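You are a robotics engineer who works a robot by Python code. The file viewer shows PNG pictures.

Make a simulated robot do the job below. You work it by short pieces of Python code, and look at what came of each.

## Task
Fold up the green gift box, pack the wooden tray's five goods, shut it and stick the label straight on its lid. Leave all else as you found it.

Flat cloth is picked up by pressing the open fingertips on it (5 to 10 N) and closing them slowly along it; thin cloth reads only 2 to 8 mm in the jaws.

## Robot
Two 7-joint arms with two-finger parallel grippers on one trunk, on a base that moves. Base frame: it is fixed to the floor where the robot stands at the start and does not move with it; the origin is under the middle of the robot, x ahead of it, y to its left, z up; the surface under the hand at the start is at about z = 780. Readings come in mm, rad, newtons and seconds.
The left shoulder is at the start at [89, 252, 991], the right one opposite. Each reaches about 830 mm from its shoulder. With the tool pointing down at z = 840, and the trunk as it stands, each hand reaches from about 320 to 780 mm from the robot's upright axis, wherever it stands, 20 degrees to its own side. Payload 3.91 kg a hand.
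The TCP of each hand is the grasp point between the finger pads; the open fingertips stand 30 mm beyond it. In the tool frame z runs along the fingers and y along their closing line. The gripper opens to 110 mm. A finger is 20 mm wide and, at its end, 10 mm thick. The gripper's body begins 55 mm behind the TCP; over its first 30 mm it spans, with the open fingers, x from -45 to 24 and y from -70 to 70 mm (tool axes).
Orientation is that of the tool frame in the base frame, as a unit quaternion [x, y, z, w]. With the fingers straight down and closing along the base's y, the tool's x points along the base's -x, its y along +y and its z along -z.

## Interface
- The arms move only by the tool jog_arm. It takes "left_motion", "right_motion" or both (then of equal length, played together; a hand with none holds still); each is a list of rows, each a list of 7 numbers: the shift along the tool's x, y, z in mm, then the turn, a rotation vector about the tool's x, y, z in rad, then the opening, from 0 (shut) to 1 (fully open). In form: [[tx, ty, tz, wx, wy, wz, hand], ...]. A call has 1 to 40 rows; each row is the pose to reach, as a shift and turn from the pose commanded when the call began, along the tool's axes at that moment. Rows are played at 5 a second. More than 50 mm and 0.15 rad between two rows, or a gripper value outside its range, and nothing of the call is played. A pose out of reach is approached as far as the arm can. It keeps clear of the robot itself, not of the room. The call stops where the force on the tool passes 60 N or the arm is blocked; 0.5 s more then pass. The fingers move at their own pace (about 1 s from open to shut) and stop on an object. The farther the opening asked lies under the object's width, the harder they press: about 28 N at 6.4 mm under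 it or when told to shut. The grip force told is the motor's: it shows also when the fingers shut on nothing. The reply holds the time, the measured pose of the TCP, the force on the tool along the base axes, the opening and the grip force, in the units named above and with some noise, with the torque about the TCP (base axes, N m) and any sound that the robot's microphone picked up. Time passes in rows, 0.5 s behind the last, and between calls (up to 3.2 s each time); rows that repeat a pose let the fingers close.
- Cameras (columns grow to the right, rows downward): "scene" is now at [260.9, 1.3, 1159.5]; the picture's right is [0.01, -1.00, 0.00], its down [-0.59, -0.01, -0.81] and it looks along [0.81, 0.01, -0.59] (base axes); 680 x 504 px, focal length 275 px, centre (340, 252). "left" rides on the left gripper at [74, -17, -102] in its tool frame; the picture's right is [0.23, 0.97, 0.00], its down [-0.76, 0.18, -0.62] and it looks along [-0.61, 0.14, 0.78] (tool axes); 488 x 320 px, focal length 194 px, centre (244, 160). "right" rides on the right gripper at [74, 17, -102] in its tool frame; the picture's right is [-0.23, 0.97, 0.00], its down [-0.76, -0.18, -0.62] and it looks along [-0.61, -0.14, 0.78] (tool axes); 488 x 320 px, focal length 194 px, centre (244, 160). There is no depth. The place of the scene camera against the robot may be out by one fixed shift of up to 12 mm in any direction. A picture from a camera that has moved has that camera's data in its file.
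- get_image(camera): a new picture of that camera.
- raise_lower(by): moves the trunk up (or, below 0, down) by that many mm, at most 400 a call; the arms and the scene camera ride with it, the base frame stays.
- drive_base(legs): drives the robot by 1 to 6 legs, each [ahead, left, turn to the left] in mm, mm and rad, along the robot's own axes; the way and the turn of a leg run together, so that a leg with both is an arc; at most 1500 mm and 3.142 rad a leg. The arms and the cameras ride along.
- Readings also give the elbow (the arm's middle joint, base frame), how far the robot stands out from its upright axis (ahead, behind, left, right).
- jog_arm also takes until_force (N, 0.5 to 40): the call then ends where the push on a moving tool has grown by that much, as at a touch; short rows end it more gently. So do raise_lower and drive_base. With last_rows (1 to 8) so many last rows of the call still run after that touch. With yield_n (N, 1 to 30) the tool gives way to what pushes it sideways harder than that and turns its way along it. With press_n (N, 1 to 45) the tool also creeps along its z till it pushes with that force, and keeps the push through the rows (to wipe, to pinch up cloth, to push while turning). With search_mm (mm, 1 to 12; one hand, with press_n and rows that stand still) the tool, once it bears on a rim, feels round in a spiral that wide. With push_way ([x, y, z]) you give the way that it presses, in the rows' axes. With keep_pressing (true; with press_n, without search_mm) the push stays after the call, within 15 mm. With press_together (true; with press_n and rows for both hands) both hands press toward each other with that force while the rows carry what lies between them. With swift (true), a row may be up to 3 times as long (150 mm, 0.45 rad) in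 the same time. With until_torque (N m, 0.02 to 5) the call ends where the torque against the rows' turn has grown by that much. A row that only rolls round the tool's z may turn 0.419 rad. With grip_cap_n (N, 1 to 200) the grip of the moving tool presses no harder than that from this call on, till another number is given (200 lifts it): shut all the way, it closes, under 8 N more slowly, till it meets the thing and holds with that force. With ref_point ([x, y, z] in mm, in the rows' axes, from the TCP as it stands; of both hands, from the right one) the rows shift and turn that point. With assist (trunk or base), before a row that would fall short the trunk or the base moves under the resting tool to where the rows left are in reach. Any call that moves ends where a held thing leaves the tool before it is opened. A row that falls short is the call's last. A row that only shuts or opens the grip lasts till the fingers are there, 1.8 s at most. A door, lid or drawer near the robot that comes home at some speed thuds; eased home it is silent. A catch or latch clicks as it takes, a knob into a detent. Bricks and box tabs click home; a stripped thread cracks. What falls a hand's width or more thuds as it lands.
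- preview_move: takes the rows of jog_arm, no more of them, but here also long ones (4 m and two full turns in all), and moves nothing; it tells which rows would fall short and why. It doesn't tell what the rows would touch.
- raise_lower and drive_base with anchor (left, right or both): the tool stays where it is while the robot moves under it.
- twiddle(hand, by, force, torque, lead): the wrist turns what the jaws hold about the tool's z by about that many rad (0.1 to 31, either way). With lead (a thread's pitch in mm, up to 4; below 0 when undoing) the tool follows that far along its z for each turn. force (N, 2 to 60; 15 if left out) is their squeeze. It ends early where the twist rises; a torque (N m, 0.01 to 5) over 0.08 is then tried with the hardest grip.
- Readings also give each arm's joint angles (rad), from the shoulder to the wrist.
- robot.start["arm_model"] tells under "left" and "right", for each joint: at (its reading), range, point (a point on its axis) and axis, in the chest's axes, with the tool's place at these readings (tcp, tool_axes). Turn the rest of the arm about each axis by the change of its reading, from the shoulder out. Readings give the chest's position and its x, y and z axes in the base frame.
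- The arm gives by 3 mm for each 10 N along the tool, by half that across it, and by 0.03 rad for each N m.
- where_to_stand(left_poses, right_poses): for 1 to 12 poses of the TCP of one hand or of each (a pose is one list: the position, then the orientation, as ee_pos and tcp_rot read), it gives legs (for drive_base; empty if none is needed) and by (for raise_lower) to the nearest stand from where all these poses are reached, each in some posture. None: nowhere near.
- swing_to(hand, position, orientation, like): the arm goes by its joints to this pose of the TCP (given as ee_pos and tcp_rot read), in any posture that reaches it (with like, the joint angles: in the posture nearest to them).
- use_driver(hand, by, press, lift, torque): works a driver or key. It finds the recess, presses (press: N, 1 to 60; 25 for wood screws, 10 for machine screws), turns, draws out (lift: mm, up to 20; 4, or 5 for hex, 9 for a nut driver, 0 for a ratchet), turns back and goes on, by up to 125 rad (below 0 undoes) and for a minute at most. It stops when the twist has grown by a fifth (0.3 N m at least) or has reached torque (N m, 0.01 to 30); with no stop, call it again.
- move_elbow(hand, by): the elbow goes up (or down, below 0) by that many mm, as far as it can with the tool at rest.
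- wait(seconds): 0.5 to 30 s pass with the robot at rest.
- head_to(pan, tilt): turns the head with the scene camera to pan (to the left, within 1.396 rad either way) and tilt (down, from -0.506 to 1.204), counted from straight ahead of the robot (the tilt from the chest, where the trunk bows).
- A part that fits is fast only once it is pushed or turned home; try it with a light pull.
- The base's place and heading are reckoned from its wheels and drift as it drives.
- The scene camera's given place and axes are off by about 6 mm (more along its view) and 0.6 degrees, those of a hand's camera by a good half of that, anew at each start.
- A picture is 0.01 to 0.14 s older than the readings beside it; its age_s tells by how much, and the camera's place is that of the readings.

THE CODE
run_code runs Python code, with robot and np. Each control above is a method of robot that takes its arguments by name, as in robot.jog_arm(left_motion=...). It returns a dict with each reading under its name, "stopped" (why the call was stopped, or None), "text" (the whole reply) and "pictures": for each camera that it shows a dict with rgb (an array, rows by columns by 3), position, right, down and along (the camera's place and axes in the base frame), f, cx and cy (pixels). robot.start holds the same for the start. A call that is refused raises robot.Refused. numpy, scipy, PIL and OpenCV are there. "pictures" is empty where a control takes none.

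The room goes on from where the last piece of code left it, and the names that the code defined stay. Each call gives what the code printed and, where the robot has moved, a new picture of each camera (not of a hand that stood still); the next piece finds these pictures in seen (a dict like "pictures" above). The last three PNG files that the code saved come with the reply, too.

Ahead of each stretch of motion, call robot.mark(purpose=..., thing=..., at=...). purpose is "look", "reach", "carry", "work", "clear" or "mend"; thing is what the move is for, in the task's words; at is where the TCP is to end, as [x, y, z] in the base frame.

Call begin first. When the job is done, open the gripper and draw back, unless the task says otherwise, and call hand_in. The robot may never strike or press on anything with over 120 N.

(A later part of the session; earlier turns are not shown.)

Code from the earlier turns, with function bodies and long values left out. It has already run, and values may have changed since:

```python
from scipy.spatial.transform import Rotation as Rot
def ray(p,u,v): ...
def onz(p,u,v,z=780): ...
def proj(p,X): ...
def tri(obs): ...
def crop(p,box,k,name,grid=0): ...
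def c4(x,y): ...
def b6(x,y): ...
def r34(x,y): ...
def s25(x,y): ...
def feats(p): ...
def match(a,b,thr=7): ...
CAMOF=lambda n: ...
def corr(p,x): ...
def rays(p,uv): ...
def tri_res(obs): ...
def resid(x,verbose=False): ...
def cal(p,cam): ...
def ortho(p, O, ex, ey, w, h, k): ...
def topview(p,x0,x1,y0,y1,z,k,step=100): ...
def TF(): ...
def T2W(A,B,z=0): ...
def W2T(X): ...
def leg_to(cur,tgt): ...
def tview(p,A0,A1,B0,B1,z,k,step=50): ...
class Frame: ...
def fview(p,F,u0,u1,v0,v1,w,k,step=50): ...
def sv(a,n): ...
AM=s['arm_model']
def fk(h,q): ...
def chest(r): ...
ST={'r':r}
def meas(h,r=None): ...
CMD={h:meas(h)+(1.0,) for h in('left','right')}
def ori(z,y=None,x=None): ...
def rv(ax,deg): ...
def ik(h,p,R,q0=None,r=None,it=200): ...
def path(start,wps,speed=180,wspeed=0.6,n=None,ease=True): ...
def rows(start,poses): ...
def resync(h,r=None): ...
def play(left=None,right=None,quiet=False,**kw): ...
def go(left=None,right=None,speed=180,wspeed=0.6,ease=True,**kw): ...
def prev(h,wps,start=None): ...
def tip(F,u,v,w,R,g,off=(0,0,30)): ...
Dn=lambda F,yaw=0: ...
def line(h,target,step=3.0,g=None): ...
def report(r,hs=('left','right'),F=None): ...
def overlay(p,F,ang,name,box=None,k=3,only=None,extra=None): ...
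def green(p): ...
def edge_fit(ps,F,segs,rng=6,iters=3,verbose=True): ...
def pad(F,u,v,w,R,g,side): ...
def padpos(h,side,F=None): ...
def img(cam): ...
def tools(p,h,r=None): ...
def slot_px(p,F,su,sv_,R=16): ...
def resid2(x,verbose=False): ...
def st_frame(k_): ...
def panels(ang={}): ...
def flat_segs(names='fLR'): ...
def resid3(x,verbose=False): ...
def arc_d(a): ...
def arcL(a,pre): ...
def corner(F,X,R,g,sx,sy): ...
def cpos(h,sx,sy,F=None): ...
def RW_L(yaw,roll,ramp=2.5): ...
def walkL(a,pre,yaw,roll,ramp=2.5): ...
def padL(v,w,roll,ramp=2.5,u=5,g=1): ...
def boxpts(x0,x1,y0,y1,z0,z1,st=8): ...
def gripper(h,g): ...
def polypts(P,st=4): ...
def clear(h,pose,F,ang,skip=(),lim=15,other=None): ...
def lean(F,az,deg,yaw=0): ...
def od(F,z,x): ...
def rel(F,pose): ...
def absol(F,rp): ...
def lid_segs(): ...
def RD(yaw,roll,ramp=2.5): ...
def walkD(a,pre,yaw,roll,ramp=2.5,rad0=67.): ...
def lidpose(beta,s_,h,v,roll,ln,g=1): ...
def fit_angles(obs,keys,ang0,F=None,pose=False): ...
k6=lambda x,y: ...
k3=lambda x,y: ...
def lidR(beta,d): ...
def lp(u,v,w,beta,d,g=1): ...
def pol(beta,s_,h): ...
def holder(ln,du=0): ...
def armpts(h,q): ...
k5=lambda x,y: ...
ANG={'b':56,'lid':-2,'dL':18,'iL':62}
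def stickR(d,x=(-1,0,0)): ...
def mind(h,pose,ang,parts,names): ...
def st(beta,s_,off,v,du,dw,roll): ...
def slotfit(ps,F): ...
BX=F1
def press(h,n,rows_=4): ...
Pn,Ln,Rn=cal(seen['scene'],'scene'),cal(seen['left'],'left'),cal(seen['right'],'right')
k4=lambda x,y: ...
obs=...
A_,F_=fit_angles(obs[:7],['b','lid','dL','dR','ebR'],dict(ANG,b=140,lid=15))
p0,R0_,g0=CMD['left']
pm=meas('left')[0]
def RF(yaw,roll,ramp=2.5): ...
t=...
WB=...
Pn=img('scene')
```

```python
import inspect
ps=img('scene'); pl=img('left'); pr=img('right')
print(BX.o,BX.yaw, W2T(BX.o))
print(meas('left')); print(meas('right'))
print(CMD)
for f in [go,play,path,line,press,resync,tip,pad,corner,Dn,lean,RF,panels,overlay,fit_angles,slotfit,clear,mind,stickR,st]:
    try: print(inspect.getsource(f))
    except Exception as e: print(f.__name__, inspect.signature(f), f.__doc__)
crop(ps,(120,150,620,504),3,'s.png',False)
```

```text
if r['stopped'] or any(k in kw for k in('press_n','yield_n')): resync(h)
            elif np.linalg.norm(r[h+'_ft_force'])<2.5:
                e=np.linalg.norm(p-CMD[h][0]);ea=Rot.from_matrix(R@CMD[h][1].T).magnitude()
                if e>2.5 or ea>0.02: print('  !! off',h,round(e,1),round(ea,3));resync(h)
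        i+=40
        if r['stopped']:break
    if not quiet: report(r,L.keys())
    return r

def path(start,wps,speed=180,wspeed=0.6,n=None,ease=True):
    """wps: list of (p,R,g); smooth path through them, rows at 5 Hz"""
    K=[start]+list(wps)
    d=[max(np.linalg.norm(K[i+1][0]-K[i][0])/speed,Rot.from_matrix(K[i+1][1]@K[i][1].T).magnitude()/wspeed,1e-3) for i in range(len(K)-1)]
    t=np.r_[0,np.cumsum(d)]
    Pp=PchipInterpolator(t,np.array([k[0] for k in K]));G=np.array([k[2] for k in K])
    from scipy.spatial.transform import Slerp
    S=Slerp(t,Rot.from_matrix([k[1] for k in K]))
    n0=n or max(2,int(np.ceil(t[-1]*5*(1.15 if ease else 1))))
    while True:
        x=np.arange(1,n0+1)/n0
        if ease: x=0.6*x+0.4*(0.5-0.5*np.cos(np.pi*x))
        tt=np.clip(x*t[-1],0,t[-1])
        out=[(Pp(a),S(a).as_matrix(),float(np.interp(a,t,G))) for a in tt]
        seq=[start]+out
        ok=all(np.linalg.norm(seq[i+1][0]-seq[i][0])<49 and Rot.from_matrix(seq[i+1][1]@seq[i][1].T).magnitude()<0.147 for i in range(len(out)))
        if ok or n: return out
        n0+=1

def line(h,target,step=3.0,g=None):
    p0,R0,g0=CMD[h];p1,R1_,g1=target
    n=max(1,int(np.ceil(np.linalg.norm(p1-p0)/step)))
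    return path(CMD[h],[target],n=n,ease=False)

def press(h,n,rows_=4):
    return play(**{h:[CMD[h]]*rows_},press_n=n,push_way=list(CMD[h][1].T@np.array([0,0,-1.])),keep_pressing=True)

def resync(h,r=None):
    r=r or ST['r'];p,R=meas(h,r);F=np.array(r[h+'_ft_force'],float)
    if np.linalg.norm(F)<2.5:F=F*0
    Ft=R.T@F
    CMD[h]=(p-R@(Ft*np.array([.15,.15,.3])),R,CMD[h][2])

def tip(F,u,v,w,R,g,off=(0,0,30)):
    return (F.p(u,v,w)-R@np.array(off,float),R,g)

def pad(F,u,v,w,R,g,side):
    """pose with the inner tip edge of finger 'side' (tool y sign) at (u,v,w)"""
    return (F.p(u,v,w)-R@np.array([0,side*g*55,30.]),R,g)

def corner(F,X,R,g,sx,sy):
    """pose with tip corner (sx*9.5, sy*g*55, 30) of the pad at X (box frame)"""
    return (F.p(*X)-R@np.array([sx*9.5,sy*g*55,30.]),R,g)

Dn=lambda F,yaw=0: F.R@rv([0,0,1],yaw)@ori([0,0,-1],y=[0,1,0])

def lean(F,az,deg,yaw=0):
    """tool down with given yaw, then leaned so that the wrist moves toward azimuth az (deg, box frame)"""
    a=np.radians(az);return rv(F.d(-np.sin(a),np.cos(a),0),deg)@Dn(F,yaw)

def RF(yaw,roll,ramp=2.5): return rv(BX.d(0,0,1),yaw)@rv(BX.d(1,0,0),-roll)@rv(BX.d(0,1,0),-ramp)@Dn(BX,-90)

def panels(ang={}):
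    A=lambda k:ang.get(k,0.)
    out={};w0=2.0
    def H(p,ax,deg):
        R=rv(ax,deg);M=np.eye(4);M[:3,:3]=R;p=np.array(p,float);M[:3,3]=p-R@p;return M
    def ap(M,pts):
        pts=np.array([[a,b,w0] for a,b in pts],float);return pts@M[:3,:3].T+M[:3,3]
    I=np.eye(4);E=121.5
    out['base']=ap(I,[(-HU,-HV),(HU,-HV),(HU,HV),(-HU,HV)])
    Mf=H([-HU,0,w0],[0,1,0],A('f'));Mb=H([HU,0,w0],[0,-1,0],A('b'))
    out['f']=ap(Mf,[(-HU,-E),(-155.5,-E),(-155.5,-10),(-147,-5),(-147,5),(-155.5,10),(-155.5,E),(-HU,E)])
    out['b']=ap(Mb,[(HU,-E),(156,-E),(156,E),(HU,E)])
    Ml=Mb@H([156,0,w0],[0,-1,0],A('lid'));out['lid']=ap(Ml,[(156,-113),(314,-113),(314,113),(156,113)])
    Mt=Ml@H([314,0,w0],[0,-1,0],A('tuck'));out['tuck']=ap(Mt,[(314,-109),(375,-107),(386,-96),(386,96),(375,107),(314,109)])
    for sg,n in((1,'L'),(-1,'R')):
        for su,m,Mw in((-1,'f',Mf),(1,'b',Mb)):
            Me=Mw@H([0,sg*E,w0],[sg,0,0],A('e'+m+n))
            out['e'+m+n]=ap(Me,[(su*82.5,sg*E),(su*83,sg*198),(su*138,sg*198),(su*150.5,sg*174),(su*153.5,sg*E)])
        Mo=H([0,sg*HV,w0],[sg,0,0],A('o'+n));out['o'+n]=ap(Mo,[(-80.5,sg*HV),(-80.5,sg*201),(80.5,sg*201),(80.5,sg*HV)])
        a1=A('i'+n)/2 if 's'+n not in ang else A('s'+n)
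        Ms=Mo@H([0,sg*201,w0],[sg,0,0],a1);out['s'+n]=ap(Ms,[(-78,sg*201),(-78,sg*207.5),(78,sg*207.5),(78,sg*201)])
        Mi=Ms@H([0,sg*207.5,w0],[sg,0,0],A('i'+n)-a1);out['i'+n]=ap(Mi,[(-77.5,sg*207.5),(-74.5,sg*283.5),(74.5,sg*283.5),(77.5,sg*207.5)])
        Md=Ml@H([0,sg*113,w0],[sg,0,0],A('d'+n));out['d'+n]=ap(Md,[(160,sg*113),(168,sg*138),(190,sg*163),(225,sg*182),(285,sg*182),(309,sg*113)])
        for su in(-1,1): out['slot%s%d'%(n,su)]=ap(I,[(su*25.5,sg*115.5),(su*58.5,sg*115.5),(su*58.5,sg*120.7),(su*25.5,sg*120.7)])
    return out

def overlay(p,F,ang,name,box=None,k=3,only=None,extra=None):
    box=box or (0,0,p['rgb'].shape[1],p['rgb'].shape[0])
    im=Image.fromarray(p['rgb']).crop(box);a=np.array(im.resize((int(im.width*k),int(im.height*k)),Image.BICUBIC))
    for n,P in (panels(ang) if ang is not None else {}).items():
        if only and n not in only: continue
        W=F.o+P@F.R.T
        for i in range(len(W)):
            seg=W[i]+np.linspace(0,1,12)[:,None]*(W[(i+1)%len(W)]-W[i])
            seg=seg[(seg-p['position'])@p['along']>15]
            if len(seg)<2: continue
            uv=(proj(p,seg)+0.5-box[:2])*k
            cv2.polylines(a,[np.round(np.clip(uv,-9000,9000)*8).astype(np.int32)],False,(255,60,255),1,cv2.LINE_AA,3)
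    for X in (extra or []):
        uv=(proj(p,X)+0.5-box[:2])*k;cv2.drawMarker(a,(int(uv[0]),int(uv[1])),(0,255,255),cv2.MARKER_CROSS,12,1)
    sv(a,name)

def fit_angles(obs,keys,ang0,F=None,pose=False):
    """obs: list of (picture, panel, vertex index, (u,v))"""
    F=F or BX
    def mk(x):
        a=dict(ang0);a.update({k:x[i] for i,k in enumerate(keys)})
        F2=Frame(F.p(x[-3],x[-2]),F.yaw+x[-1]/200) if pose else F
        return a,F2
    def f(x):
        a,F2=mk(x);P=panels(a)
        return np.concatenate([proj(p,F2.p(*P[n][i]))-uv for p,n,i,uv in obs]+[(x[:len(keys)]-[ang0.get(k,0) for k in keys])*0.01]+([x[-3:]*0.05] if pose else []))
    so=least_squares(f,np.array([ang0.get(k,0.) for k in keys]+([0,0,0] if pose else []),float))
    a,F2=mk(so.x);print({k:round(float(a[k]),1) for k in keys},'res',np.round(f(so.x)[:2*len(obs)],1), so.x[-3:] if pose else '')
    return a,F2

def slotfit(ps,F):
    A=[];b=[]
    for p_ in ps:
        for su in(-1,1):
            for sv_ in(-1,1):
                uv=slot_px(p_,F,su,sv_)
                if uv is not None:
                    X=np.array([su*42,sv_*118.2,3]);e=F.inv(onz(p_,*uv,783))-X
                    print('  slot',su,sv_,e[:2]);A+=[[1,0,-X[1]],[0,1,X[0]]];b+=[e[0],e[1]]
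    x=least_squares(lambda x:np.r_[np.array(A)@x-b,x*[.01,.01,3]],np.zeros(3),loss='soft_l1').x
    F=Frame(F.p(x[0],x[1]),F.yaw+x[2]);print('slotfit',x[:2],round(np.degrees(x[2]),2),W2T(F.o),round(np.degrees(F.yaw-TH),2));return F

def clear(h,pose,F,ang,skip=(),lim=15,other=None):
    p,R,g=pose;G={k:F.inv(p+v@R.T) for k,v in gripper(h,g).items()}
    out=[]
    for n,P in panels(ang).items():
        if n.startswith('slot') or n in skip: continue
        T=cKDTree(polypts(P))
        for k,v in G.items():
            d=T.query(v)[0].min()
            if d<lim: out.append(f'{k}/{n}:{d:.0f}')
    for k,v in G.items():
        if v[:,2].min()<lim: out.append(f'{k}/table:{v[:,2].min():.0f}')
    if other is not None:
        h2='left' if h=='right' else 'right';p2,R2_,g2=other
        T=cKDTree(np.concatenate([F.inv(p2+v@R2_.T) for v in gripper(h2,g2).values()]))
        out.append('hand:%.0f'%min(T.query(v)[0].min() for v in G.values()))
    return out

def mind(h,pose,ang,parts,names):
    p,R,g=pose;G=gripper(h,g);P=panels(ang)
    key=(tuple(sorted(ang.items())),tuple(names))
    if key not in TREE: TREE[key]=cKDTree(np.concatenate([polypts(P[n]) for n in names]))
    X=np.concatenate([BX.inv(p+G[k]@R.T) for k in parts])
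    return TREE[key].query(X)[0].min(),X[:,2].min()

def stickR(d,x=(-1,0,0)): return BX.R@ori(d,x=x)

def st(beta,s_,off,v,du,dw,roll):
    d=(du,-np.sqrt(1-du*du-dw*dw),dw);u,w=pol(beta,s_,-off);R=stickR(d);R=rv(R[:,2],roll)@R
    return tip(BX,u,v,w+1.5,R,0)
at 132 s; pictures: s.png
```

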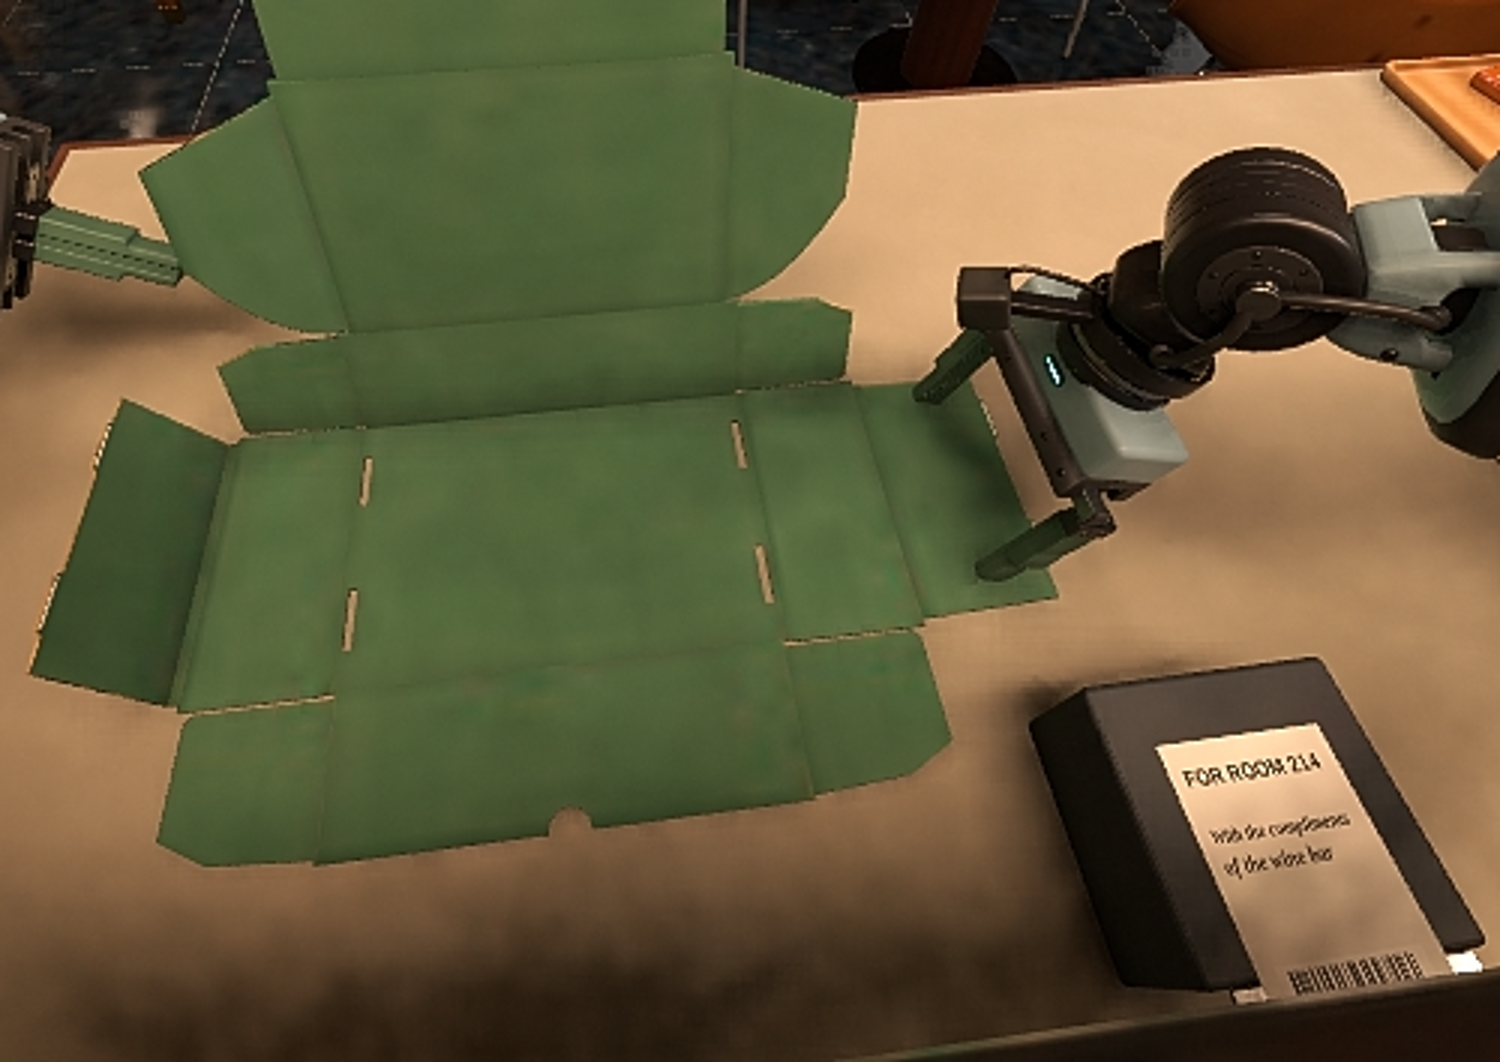

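```python
BX=slotfit([ps],BX)
px=lambda x,y,b=(120,150),k=3:(b[0]+x/k-0.5,b[1]+y/k-0.5)
obs=[(ps,'ebL',2,px(219,367)),(ps,'ebR',2,px(851,311)),(ps,'lid',2,px(282,81)),(ps,'lid',1,px(730,66)),(ps,'dL',4,px(139,173)),(ps,'dR',4,px(856,100)),(ps,'iL',1,px(30,673)),(ps,'iL',2,px(122,400))]
ANG,_=fit_angles(obs,['b','lid','dL','dR','iL'],{'b':70,'iL':62,'dL':18,'lid':0})
overlay(ps,BX,ANG,'s.png',(120,100,620,504),3)
print(meas('left'),BX.inv(meas('left')[0])); print(BX.inv(meas('right')[0]))
print(ST['r']['text'])
```

```text
slot -1 -1 [-1.6 -0.8]
  slot -1 1 [-4.7 -0.3]
  slot 1 -1 [-1.1  0.2]
  slot 1 1 [-2.8  0.4]
slotfit [-2.6 -0.1] 0.58 [ 278.7 1112.9  780. ] 1.64
{'b': 66.8, 'lid': 11.0, 'dL': 20.6, 'dR': 0.4, 'iL': 64.2} res [ 0.5 -0.1 -0.2 -0.1 -3.1  1.7 -0.1 -3.1  0.9 -0.  -0.4  0.3 -0.5 -0.7 -0.3 -1.3] 
(array([1001.5,  729.4,  892.1]), array([[-0.9, -0.3, -0.3],
       [ 0.1,  0.5, -0.9],
       [ 0.4, -0.8, -0.4]])) [152.9 238.6 112.1]
[  -0.5 -258.7   34. ]
clock: 131.6
left_ee_pos: [1001.5, 729.4, 892.1]
left_tcp_rot: [-0.082, 0.837, -0.501, -0.204]
left_ft_force: [0.4, 0.0, 0.3]
left_torque: [0.0, 0.01, 0.02]
left_grip_width: 0.0
left_grasp_force: 21.2
left_joint angles: [1.464, 0.81, -0.972, 1.098, 2.3, -1.484, 0.461]
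left_elbow: [756.1, 980.0, 998.0]
right_ee_pos: [768.9, 263.8, 814.0]
right_tcp_rot: [0.753, 0.635, 0.133, -0.111]
right_ft_force: [-6.2, -3.0, 40.5]
right_still pressing with: 40
right_torque: [-0.03, 0.43, 0.2]
right_grip_width: 109.8
right_grasp_force: 0.1
right_joint angles: [1.696, 1.065, -1.559, 2.051, -1.662, 1.098, -0.637]
right_elbow: [535.3, -5.9, 1056.7]
left joints allow a turn about the tool's z of: [3.491, -2.793]
trunk travel left (down, up): [-389.0, 125.0]
robot x, y, heading: [393.4, 561.1, -0.181]
stands out: [626.0, 297.0, 553.0, 595.0]
chest position: [440.8, 553.4, 1133.0]
chest axes: [[0.87, -0.1601, -0.4664], [0.1806, 0.9836, -0.0006], [0.4588, -0.0837, 0.8846]]
head pan, tilt: [-0.099, 0.901]
at 132 s; pictures: s.png
```

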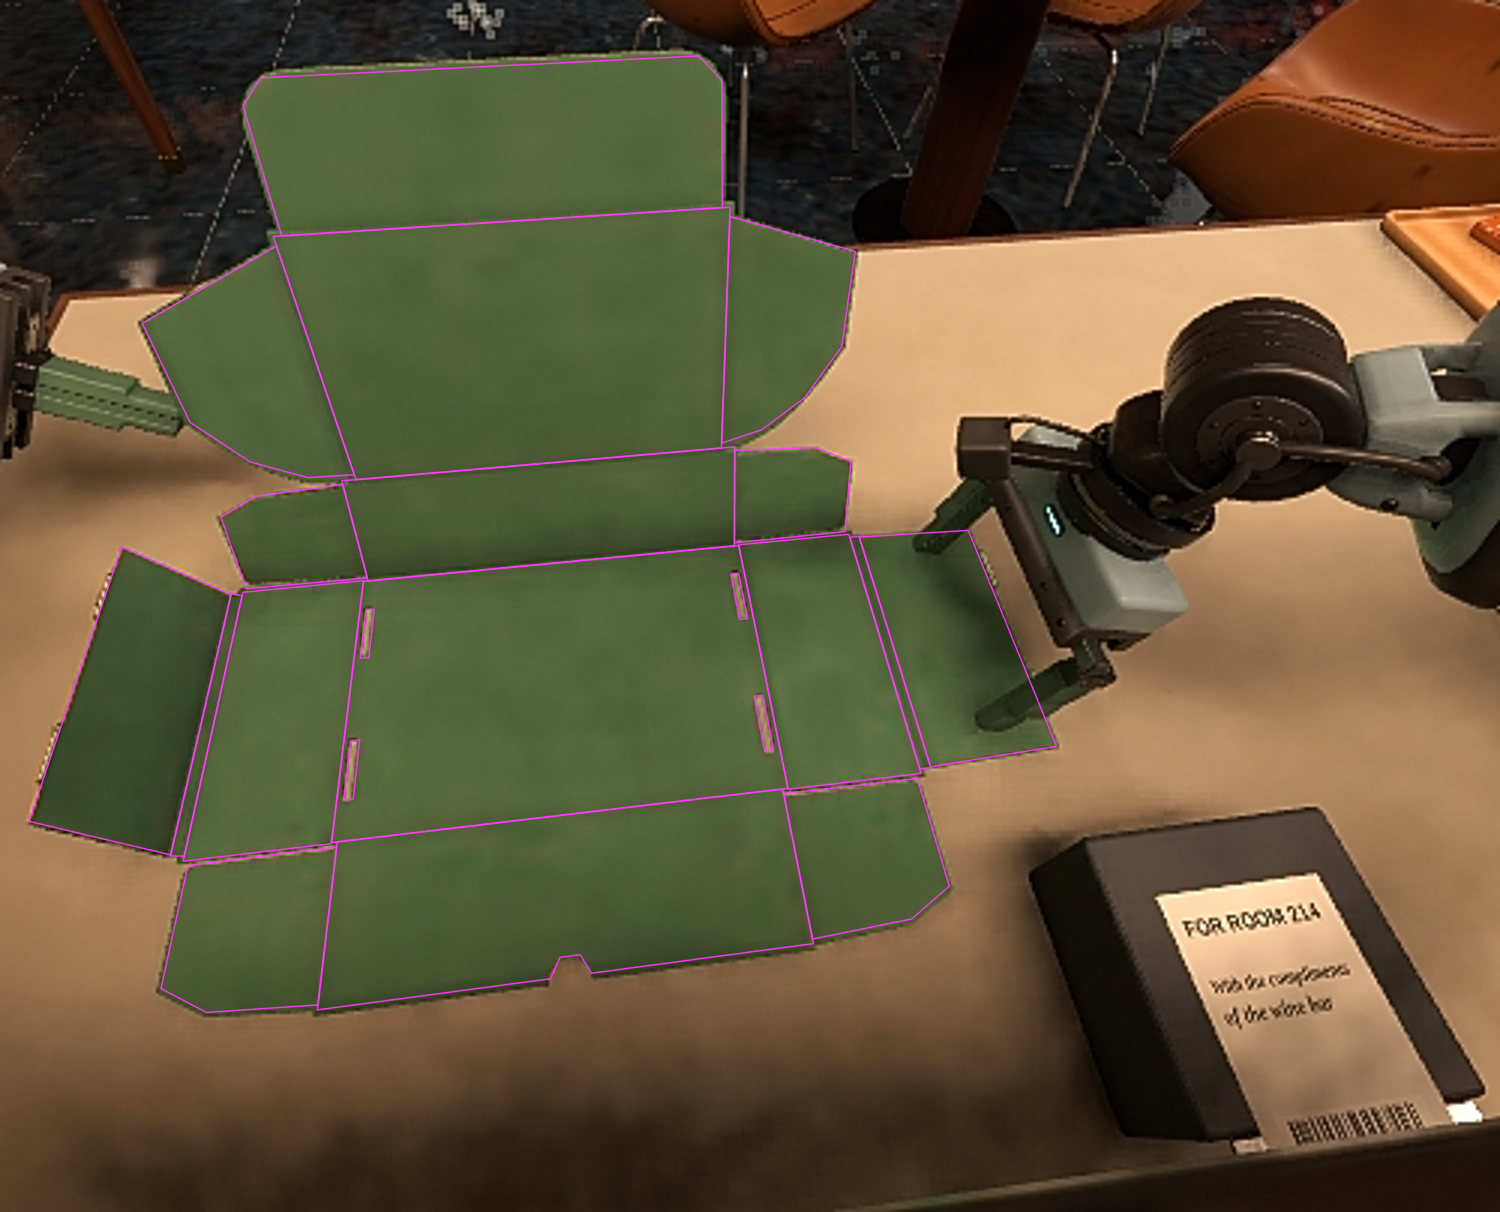

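```python
ANG={'b':67,'lid':11,'dL':20.6,'iL':64}
vF=-108
R0=RF(6,0)
tgt=corner(BX,(-163,vF,7),R0,1.0,-1,-1)
from scipy.spatial.transform import Slerp
def sl(Ra,Rb,t): return Slerp([0,1],Rot.from_matrix([Ra,Rb]))(t).as_matrix()
Ra=CMD['left'][1]
wps=[(BX.p(70,255,150),sl(Ra,R0,0.25),0.2),(BX.p(-60,130,135),sl(Ra,R0,0.7),0.7),(BX.p(-106,-70,75),R0,1.0),tgt]
rowsL=path(CMD['left'],wps,speed=200,wspeed=0.65)
print(len(rowsL))
for i,r_ in enumerate(rowsL): print(i,BX.inv(r_[0]),clear('left',r_,BX,ANG,lim=25,other=meas('right')+(1.0,)))
prev('left',rowsL)
endR=RF(-3,25)
for X,g in [((-150,vF,29),1),((-124,vF,48),.9),((-78,vF,50),.7),((-47,vF,40),.7)]:
    P=corner(BX,X,endR,g,-1,-1);q,e,pts=ik('left',P[0],P[1],q0=[0.9,0.9,-1.2,2.0,1.6,-1.1,0]);print(X,np.round(q,2).tolist(),round(e,1))
prev('left',wps+[corner(BX,X,endR,g,-1,-1) for X,g in [((-150,vF,29),1),((-124,vF,48),.9),((-78,vF,50),.7),((-47,vF,40),.7)]])
```

```text
21
0 [141.6 243.6 119.2] ['hand:420']
1 [128.3 249.1 127.6] ['hand:422']
2 [113.7 253.4 136.1] ['hand:422']
3 [ 97.9 256.  143.8] ['hand:422']
4 [ 81.  256.2 148.9] ['hand:418']
5 [ 63.2 253.5 150. ] ['hand:412']
6 [ 44.4 246.1 149.4] ['hand:402']
7 [ 25.  233.7 148.3] ['hand:388']
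8 [  5.6 216.9 146.5] ['hand:370']
9 [-13.5 196.6 144.2] ['hand:350']
10 [-31.4 174.  141.3] ['hand:332']
11 [-47.7 150.3 138. ] ['hand:315']
12 [-61.8 126.7 134.5] ['hand:295']
13 [-73.5  96.  129.2] ['hand:264']
14 [-83.   58.4 121.6] ['hand:228']
15 [-90.5  19.7 112. ] ['hand:192']
16 [-96.6 -16.  101. ] ['hand:157']
17 [-101.5  -45.5   89.1] ['hand:131']
18 [-105.5  -67.4   76.9] ['hand:116']
19 [-108.5  -82.2   60. ] ['hand:105']
20 [-110.6  -92.9   39.4] ['f+/base:10', 'f-/f:9', 'f-/efR:17', 'f+/table:12', 'f-/table:7', 'hand:97']
left every row is in reach
(-150, -108, 29) [1.21, 0.24, -1.19, 2.14, 0.85, -1.6, -0.05] 0.0
(-124, -108, 48) [1.27, 0.24, -1.16, 2.1, 0.92, -1.61, -0.06] 0.0
(-78, -108, 50) [1.32, 0.24, -1.13, 2.0, 0.98, -1.57, -0.13] 0.0
(-47, -108, 40) [1.34, 0.24, -1.13, 1.9, 1.0, -1.52, -0.22] 0.0
left every row is in reach
at 132 s; pictures: scene
```

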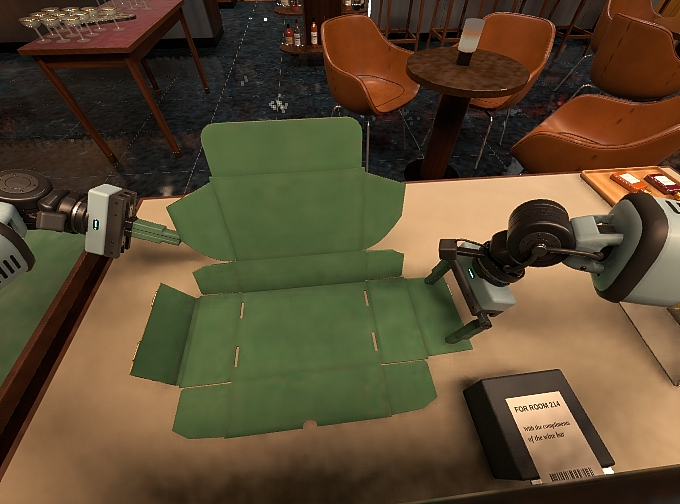

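```python
print(AM['left']['range'])
wps[-1]=corner(BX,(-163,vF,9),R0,1.0,-1,-1)
robot.mark(purpose='reach',thing='front wall of the gift box',at=list(wps[-1][0]))
r=go(left=wps,speed=200,wspeed=0.65)
pl=img('left');ps=img('scene')
p,R=meas('left')
cs=[p+R@np.array([sx*9.5,-55,30.]) for sx in(-1,1)]
print([BX.inv(c) for c in cs])
overlay(pl,BX,ANG,'l.png',None,3,extra=cs)
```

```text
[[-1.15192, 2.96706], [-0.40143, 2.56563], [-2.56563, 2.56563], [0.03491, 2.51327], [-2.86234, 2.86234], [-2.00713, 2.00713], [-3.00197, 3.00197]]
 left: tcp[-108.3  -92.6   41.6] tip[-107.   -92.5   11.6] F[-0.1 -0.1  0. ] T[0.01, -0.03, 0.02] w108.9 g0.0 q[1.67, 0.05, -1.62, 1.94, 1.15, -1.67, 0.44] elbT[ 234.8 1316.   997.6]
  >> ['right_still pressing with: 40']
[array([-160.6, -107.9,    9.3]), array([-162.6,  -89. ,    9.3])]
at 137 s; pictures: scene, left, l.png
```

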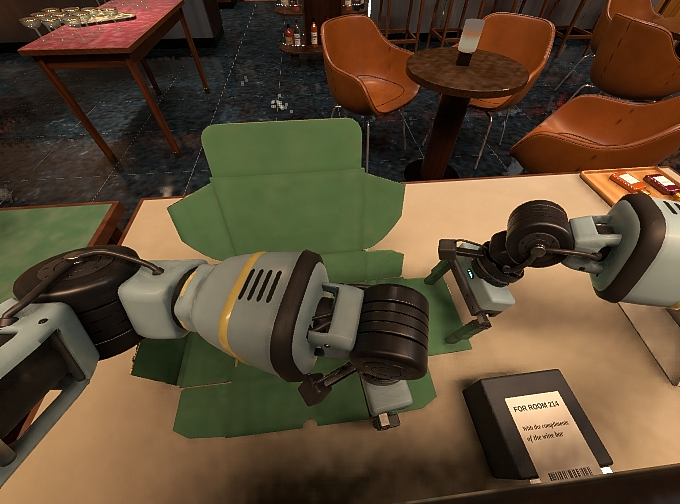

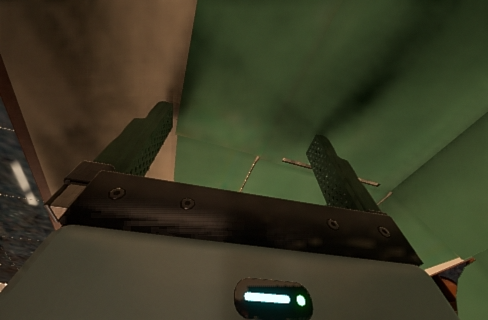

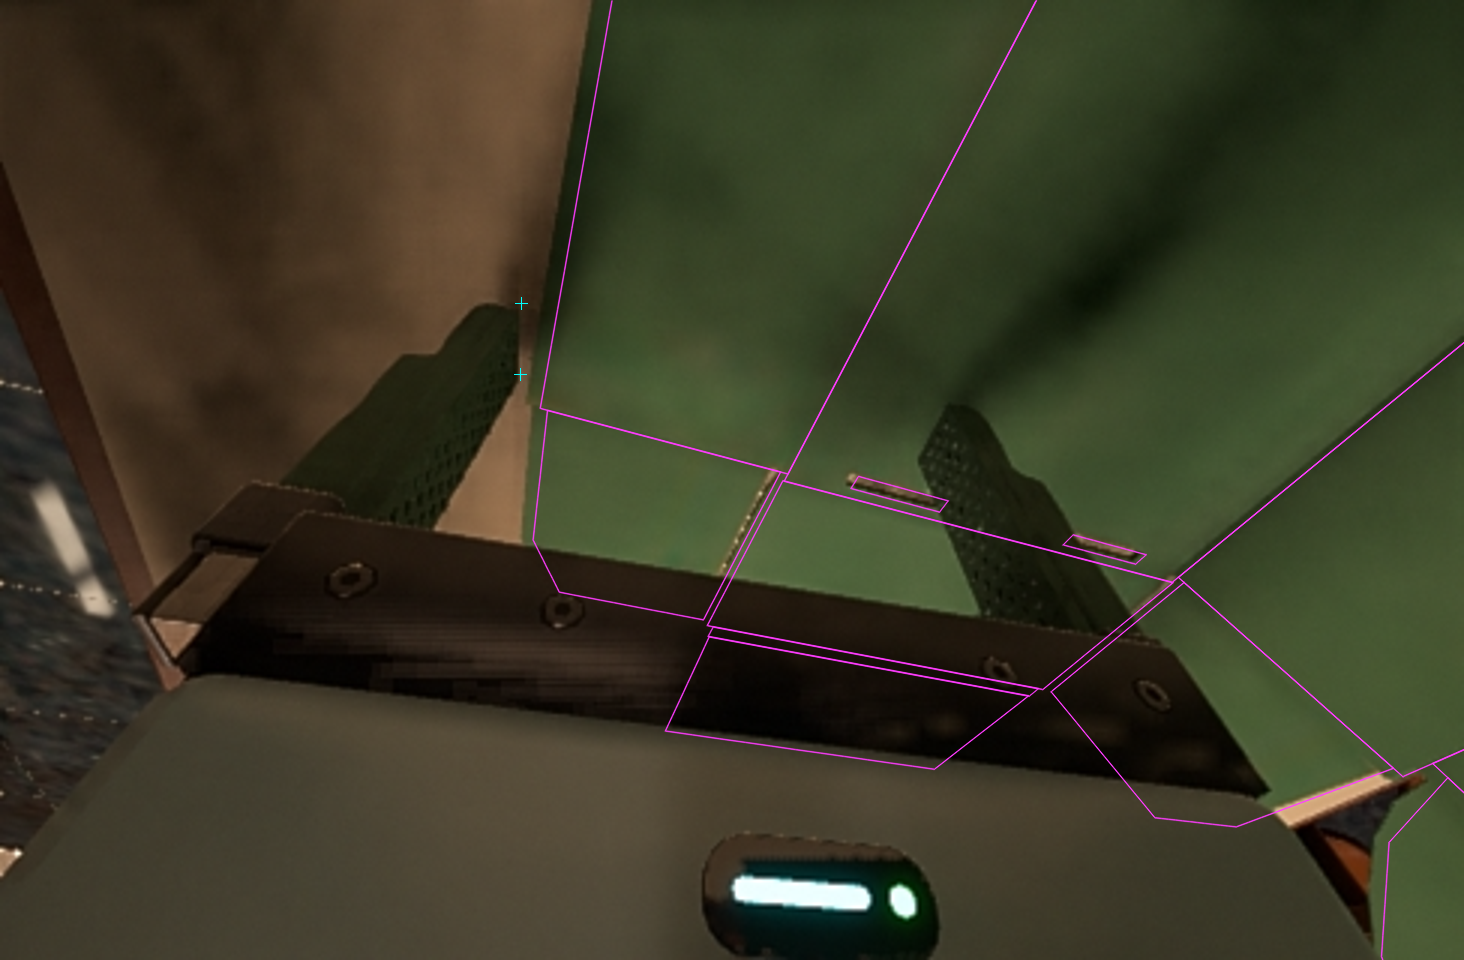

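```python
for uv in[(530,400),(545,300),(575,100)]:
    print(BX.inv(onz(pl,uv[0]/3-.5,uv[1]/3-.5,783)),BX.inv(onz(pl,uv[0]/3-.5,uv[1]/3-.5,780)))
robot.mark(purpose='reach',thing='front wall of the gift box',at=list(corner(BX,(-164,vF,0),R0,1.0,-1,-1)[0]))
r=play(left=line('left',corner(BX,(-165.5,vF,-4),R0,1.0,-1,-1),2.0),until_force=2.5)
print(cpos('left',-1,-1),cpos('left',1,-1),cpos('left',1,1))
print('cmd',BX.inv(CMD['left'][0]+CMD['left'][1]@np.array([-9.5,-55,30])))
```

```text
[-158.2 -119.1    3. ] [-158.7 -121.1    0. ]
[-158.5  -89.3    3. ] [-159.   -90.7    0. ]
[-158.9  -45.7    3. ] [-159.4  -46.2    0. ]
 left: tcp[-111.6  -93.1   31.1] tip[-110.4  -93.1    1.1] F[-0.5 -1.2  0.6] T[0.0, 0.06, 0.02] w109.0 g0.4 q[1.65, 0.05, -1.64, 1.94, 1.13, -1.66, 0.44] elbT[ 231.1 1316.8  991.6]
  >> ['right_still pressing with: 40', "stopped in row 7 (left hand): the force on the tool changed by as much as was asked; the commanded pose now lies on the row's line, as far along as the tool got"]
[-163.6 -108.4   -1. ] [-165.6  -89.5   -1.1] [-57.3 -77.8   3.3]
cmd [-164.  -108.4   -1. ]
at 139 s; pictures: scene, left
```

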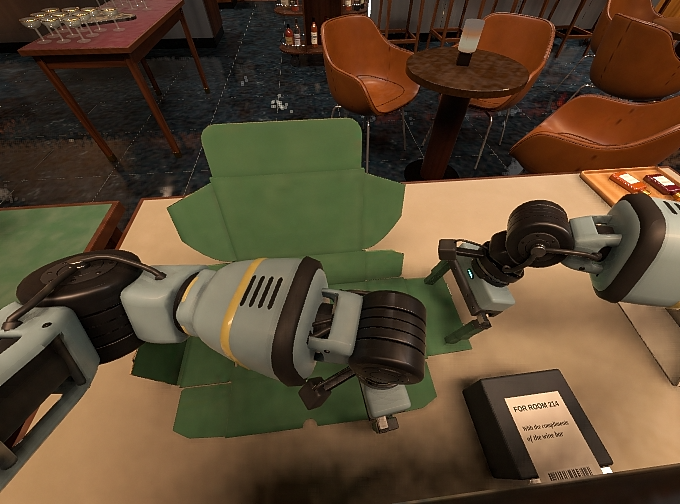

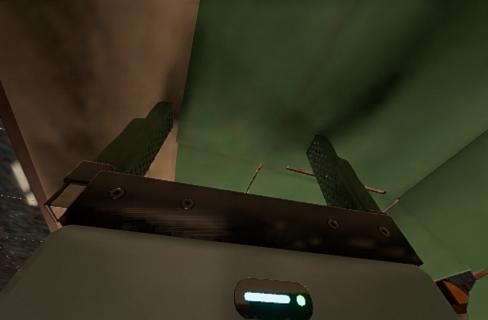

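```python
robot.mark(purpose='work',thing='fold up the front wall',at=list(corner(BX,(-153.5,vF,-1.6),R0,1.0,-1,-1)[0]))
r=play(left=line('left',corner(BX,(-153.5,vF,-1.6),R0,1.0,-1,-1),2.7))
print(cpos('left',-1,-1),cpos('left',1,-1),cpos('left',1,1))
report(r,['right'])
pl=img('left');p,R=meas('left')
overlay(pl,BX,ANG,'l.png',(100,40,340,220),6,extra=[p+R@np.array([sx*9.5,-54.5,30.]) for sx in(-1,1)])
```

```text
left: tcp[-104.7  -92.5   31.9] tip[-103.8  -92.4    1.9] F[-8.6  2.1 -0.2] T[0.07, 0.24, -0.27] w110.1 g2.7 q[1.66, 0.06, -1.63, 1.92, 1.14, -1.64, 0.4] elbT[ 234.5 1318.5  993.5]
  >> ['right_still pressing with: 40']
[-157.7 -106.9    0.2] [-159.5  -88.     0.2] [-49.9 -77.9   3.6]
 right: tcp[   1.6 -258.9   33.3] tip[   1.8 -248.7    5.1] F[-2.1 -4.3 39. ] T[-0.04, 0.5, -0.12] w109.8 g0.1 q[1.69, 1.06, -1.56, 2.05, -1.67, 1.09, -0.63] elbT[ 110.9  547.9 1059.5]
  >> ['right_still pressing with: 40']
at 140 s; pictures: scene, left, l.png
```

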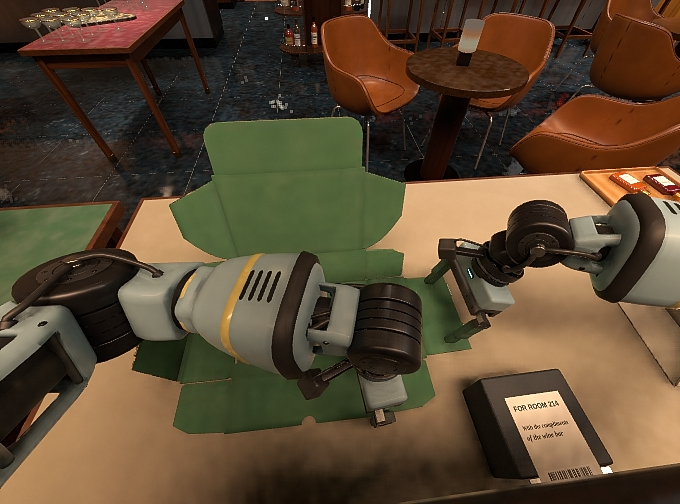

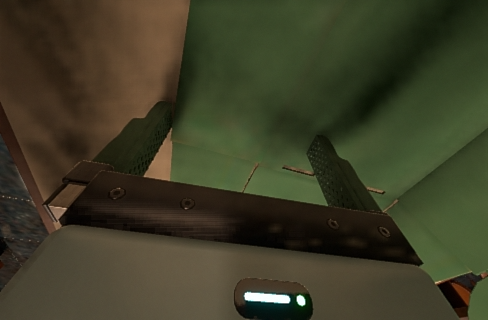

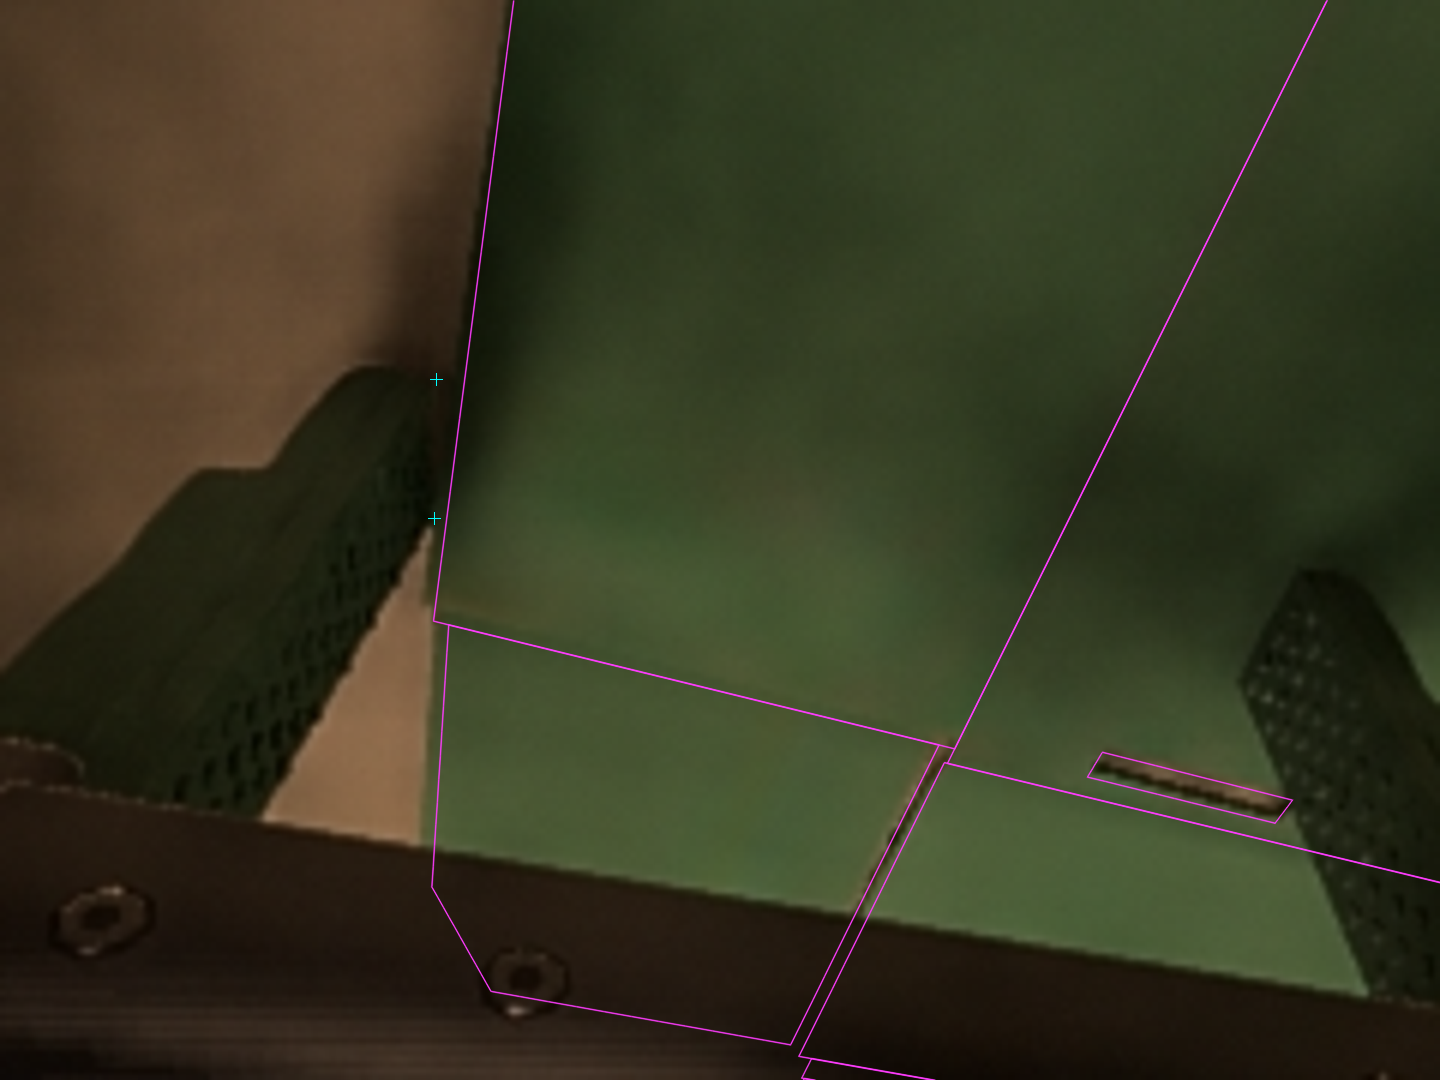

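```python
def arcF(a,r=73.3,dw=-1.6): 
    a=np.radians(a);return (-80-r*np.cos(a),vF,0.5+r*np.sin(a)+dw-0.5)
sch=[(2,0,6),(6,6,6),(10,13,6),(13,19,6),(15,23,4),(17,26,1),(19,26,-2),(22,26,-4)]
rowsL=[corner(BX,arcF(a,73.3+(0.6 if y<0 else 0)),RF(y,ro),1.0,-1,-1) for a,ro,y in sch]
r=play(left=rowsL)
print(cpos('left',-1,-1),cpos('left',1,-1),cpos('left',1,1))
pl=img('left');p,R=meas('left')
overlay(pl,BX,dict(ANG,f=21),'l.png',(100,40,340,220),6,extra=[p+R@np.array([sx*9.5,-54.5,30.]) for sx in(-1,1)])
```

```text
left: tcp[-93.5 -88.9  53.1] tip[ -93.1 -102.    26.1] F[-0.3  0.5 -0.2] T[0.03, -0.01, 0.02] w108.9 g0.0 q[1.59, 0.34, -1.55, 2.13, 1.02, -1.25, 0.16] elbT[ 216.1 1409.2  981.4]
  >> ['right_still pressing with: 40']
[-148.  -107.5   28. ] [-146.7  -90.5   19.7] [-38.1 -96.4  24.2]
at 142 s; pictures: scene, left, l.png
```

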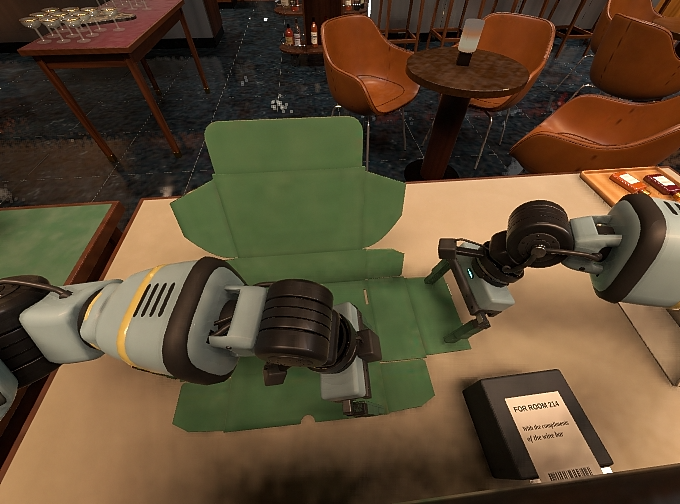

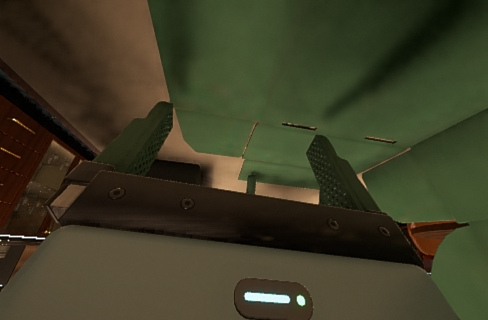

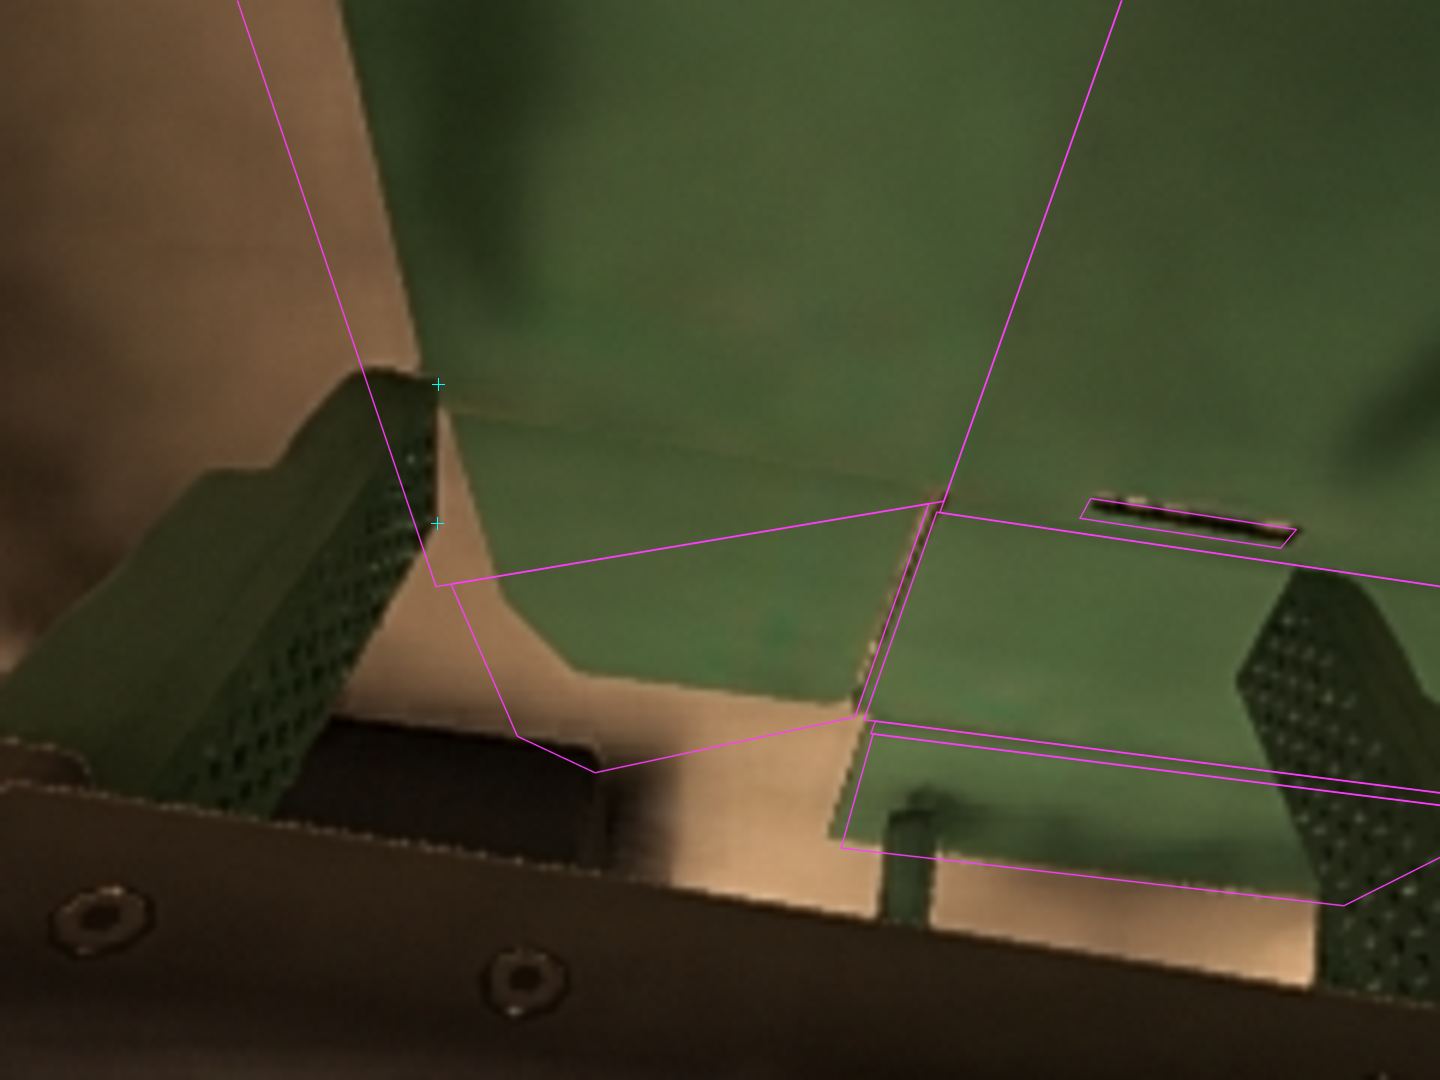

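```python
ps=img('scene');pr=img('right')
for uv in[(345,10),(415,340),(450,415),(500,598)]:
    print(BX.inv(onz(pl,100+uv[0]/6-.5,40+uv[1]/6-.5,782)))
overlay(ps,BX,ANG,'s.png',(120,220,520,470),4)
```

```text
[-154.1  -57.8    2. ]
[-156.1 -103.9    2. ]
[-153.9 -118.6    2. ]
[-153.3 -169.8    2. ]
at 142 s; pictures: s.png
```

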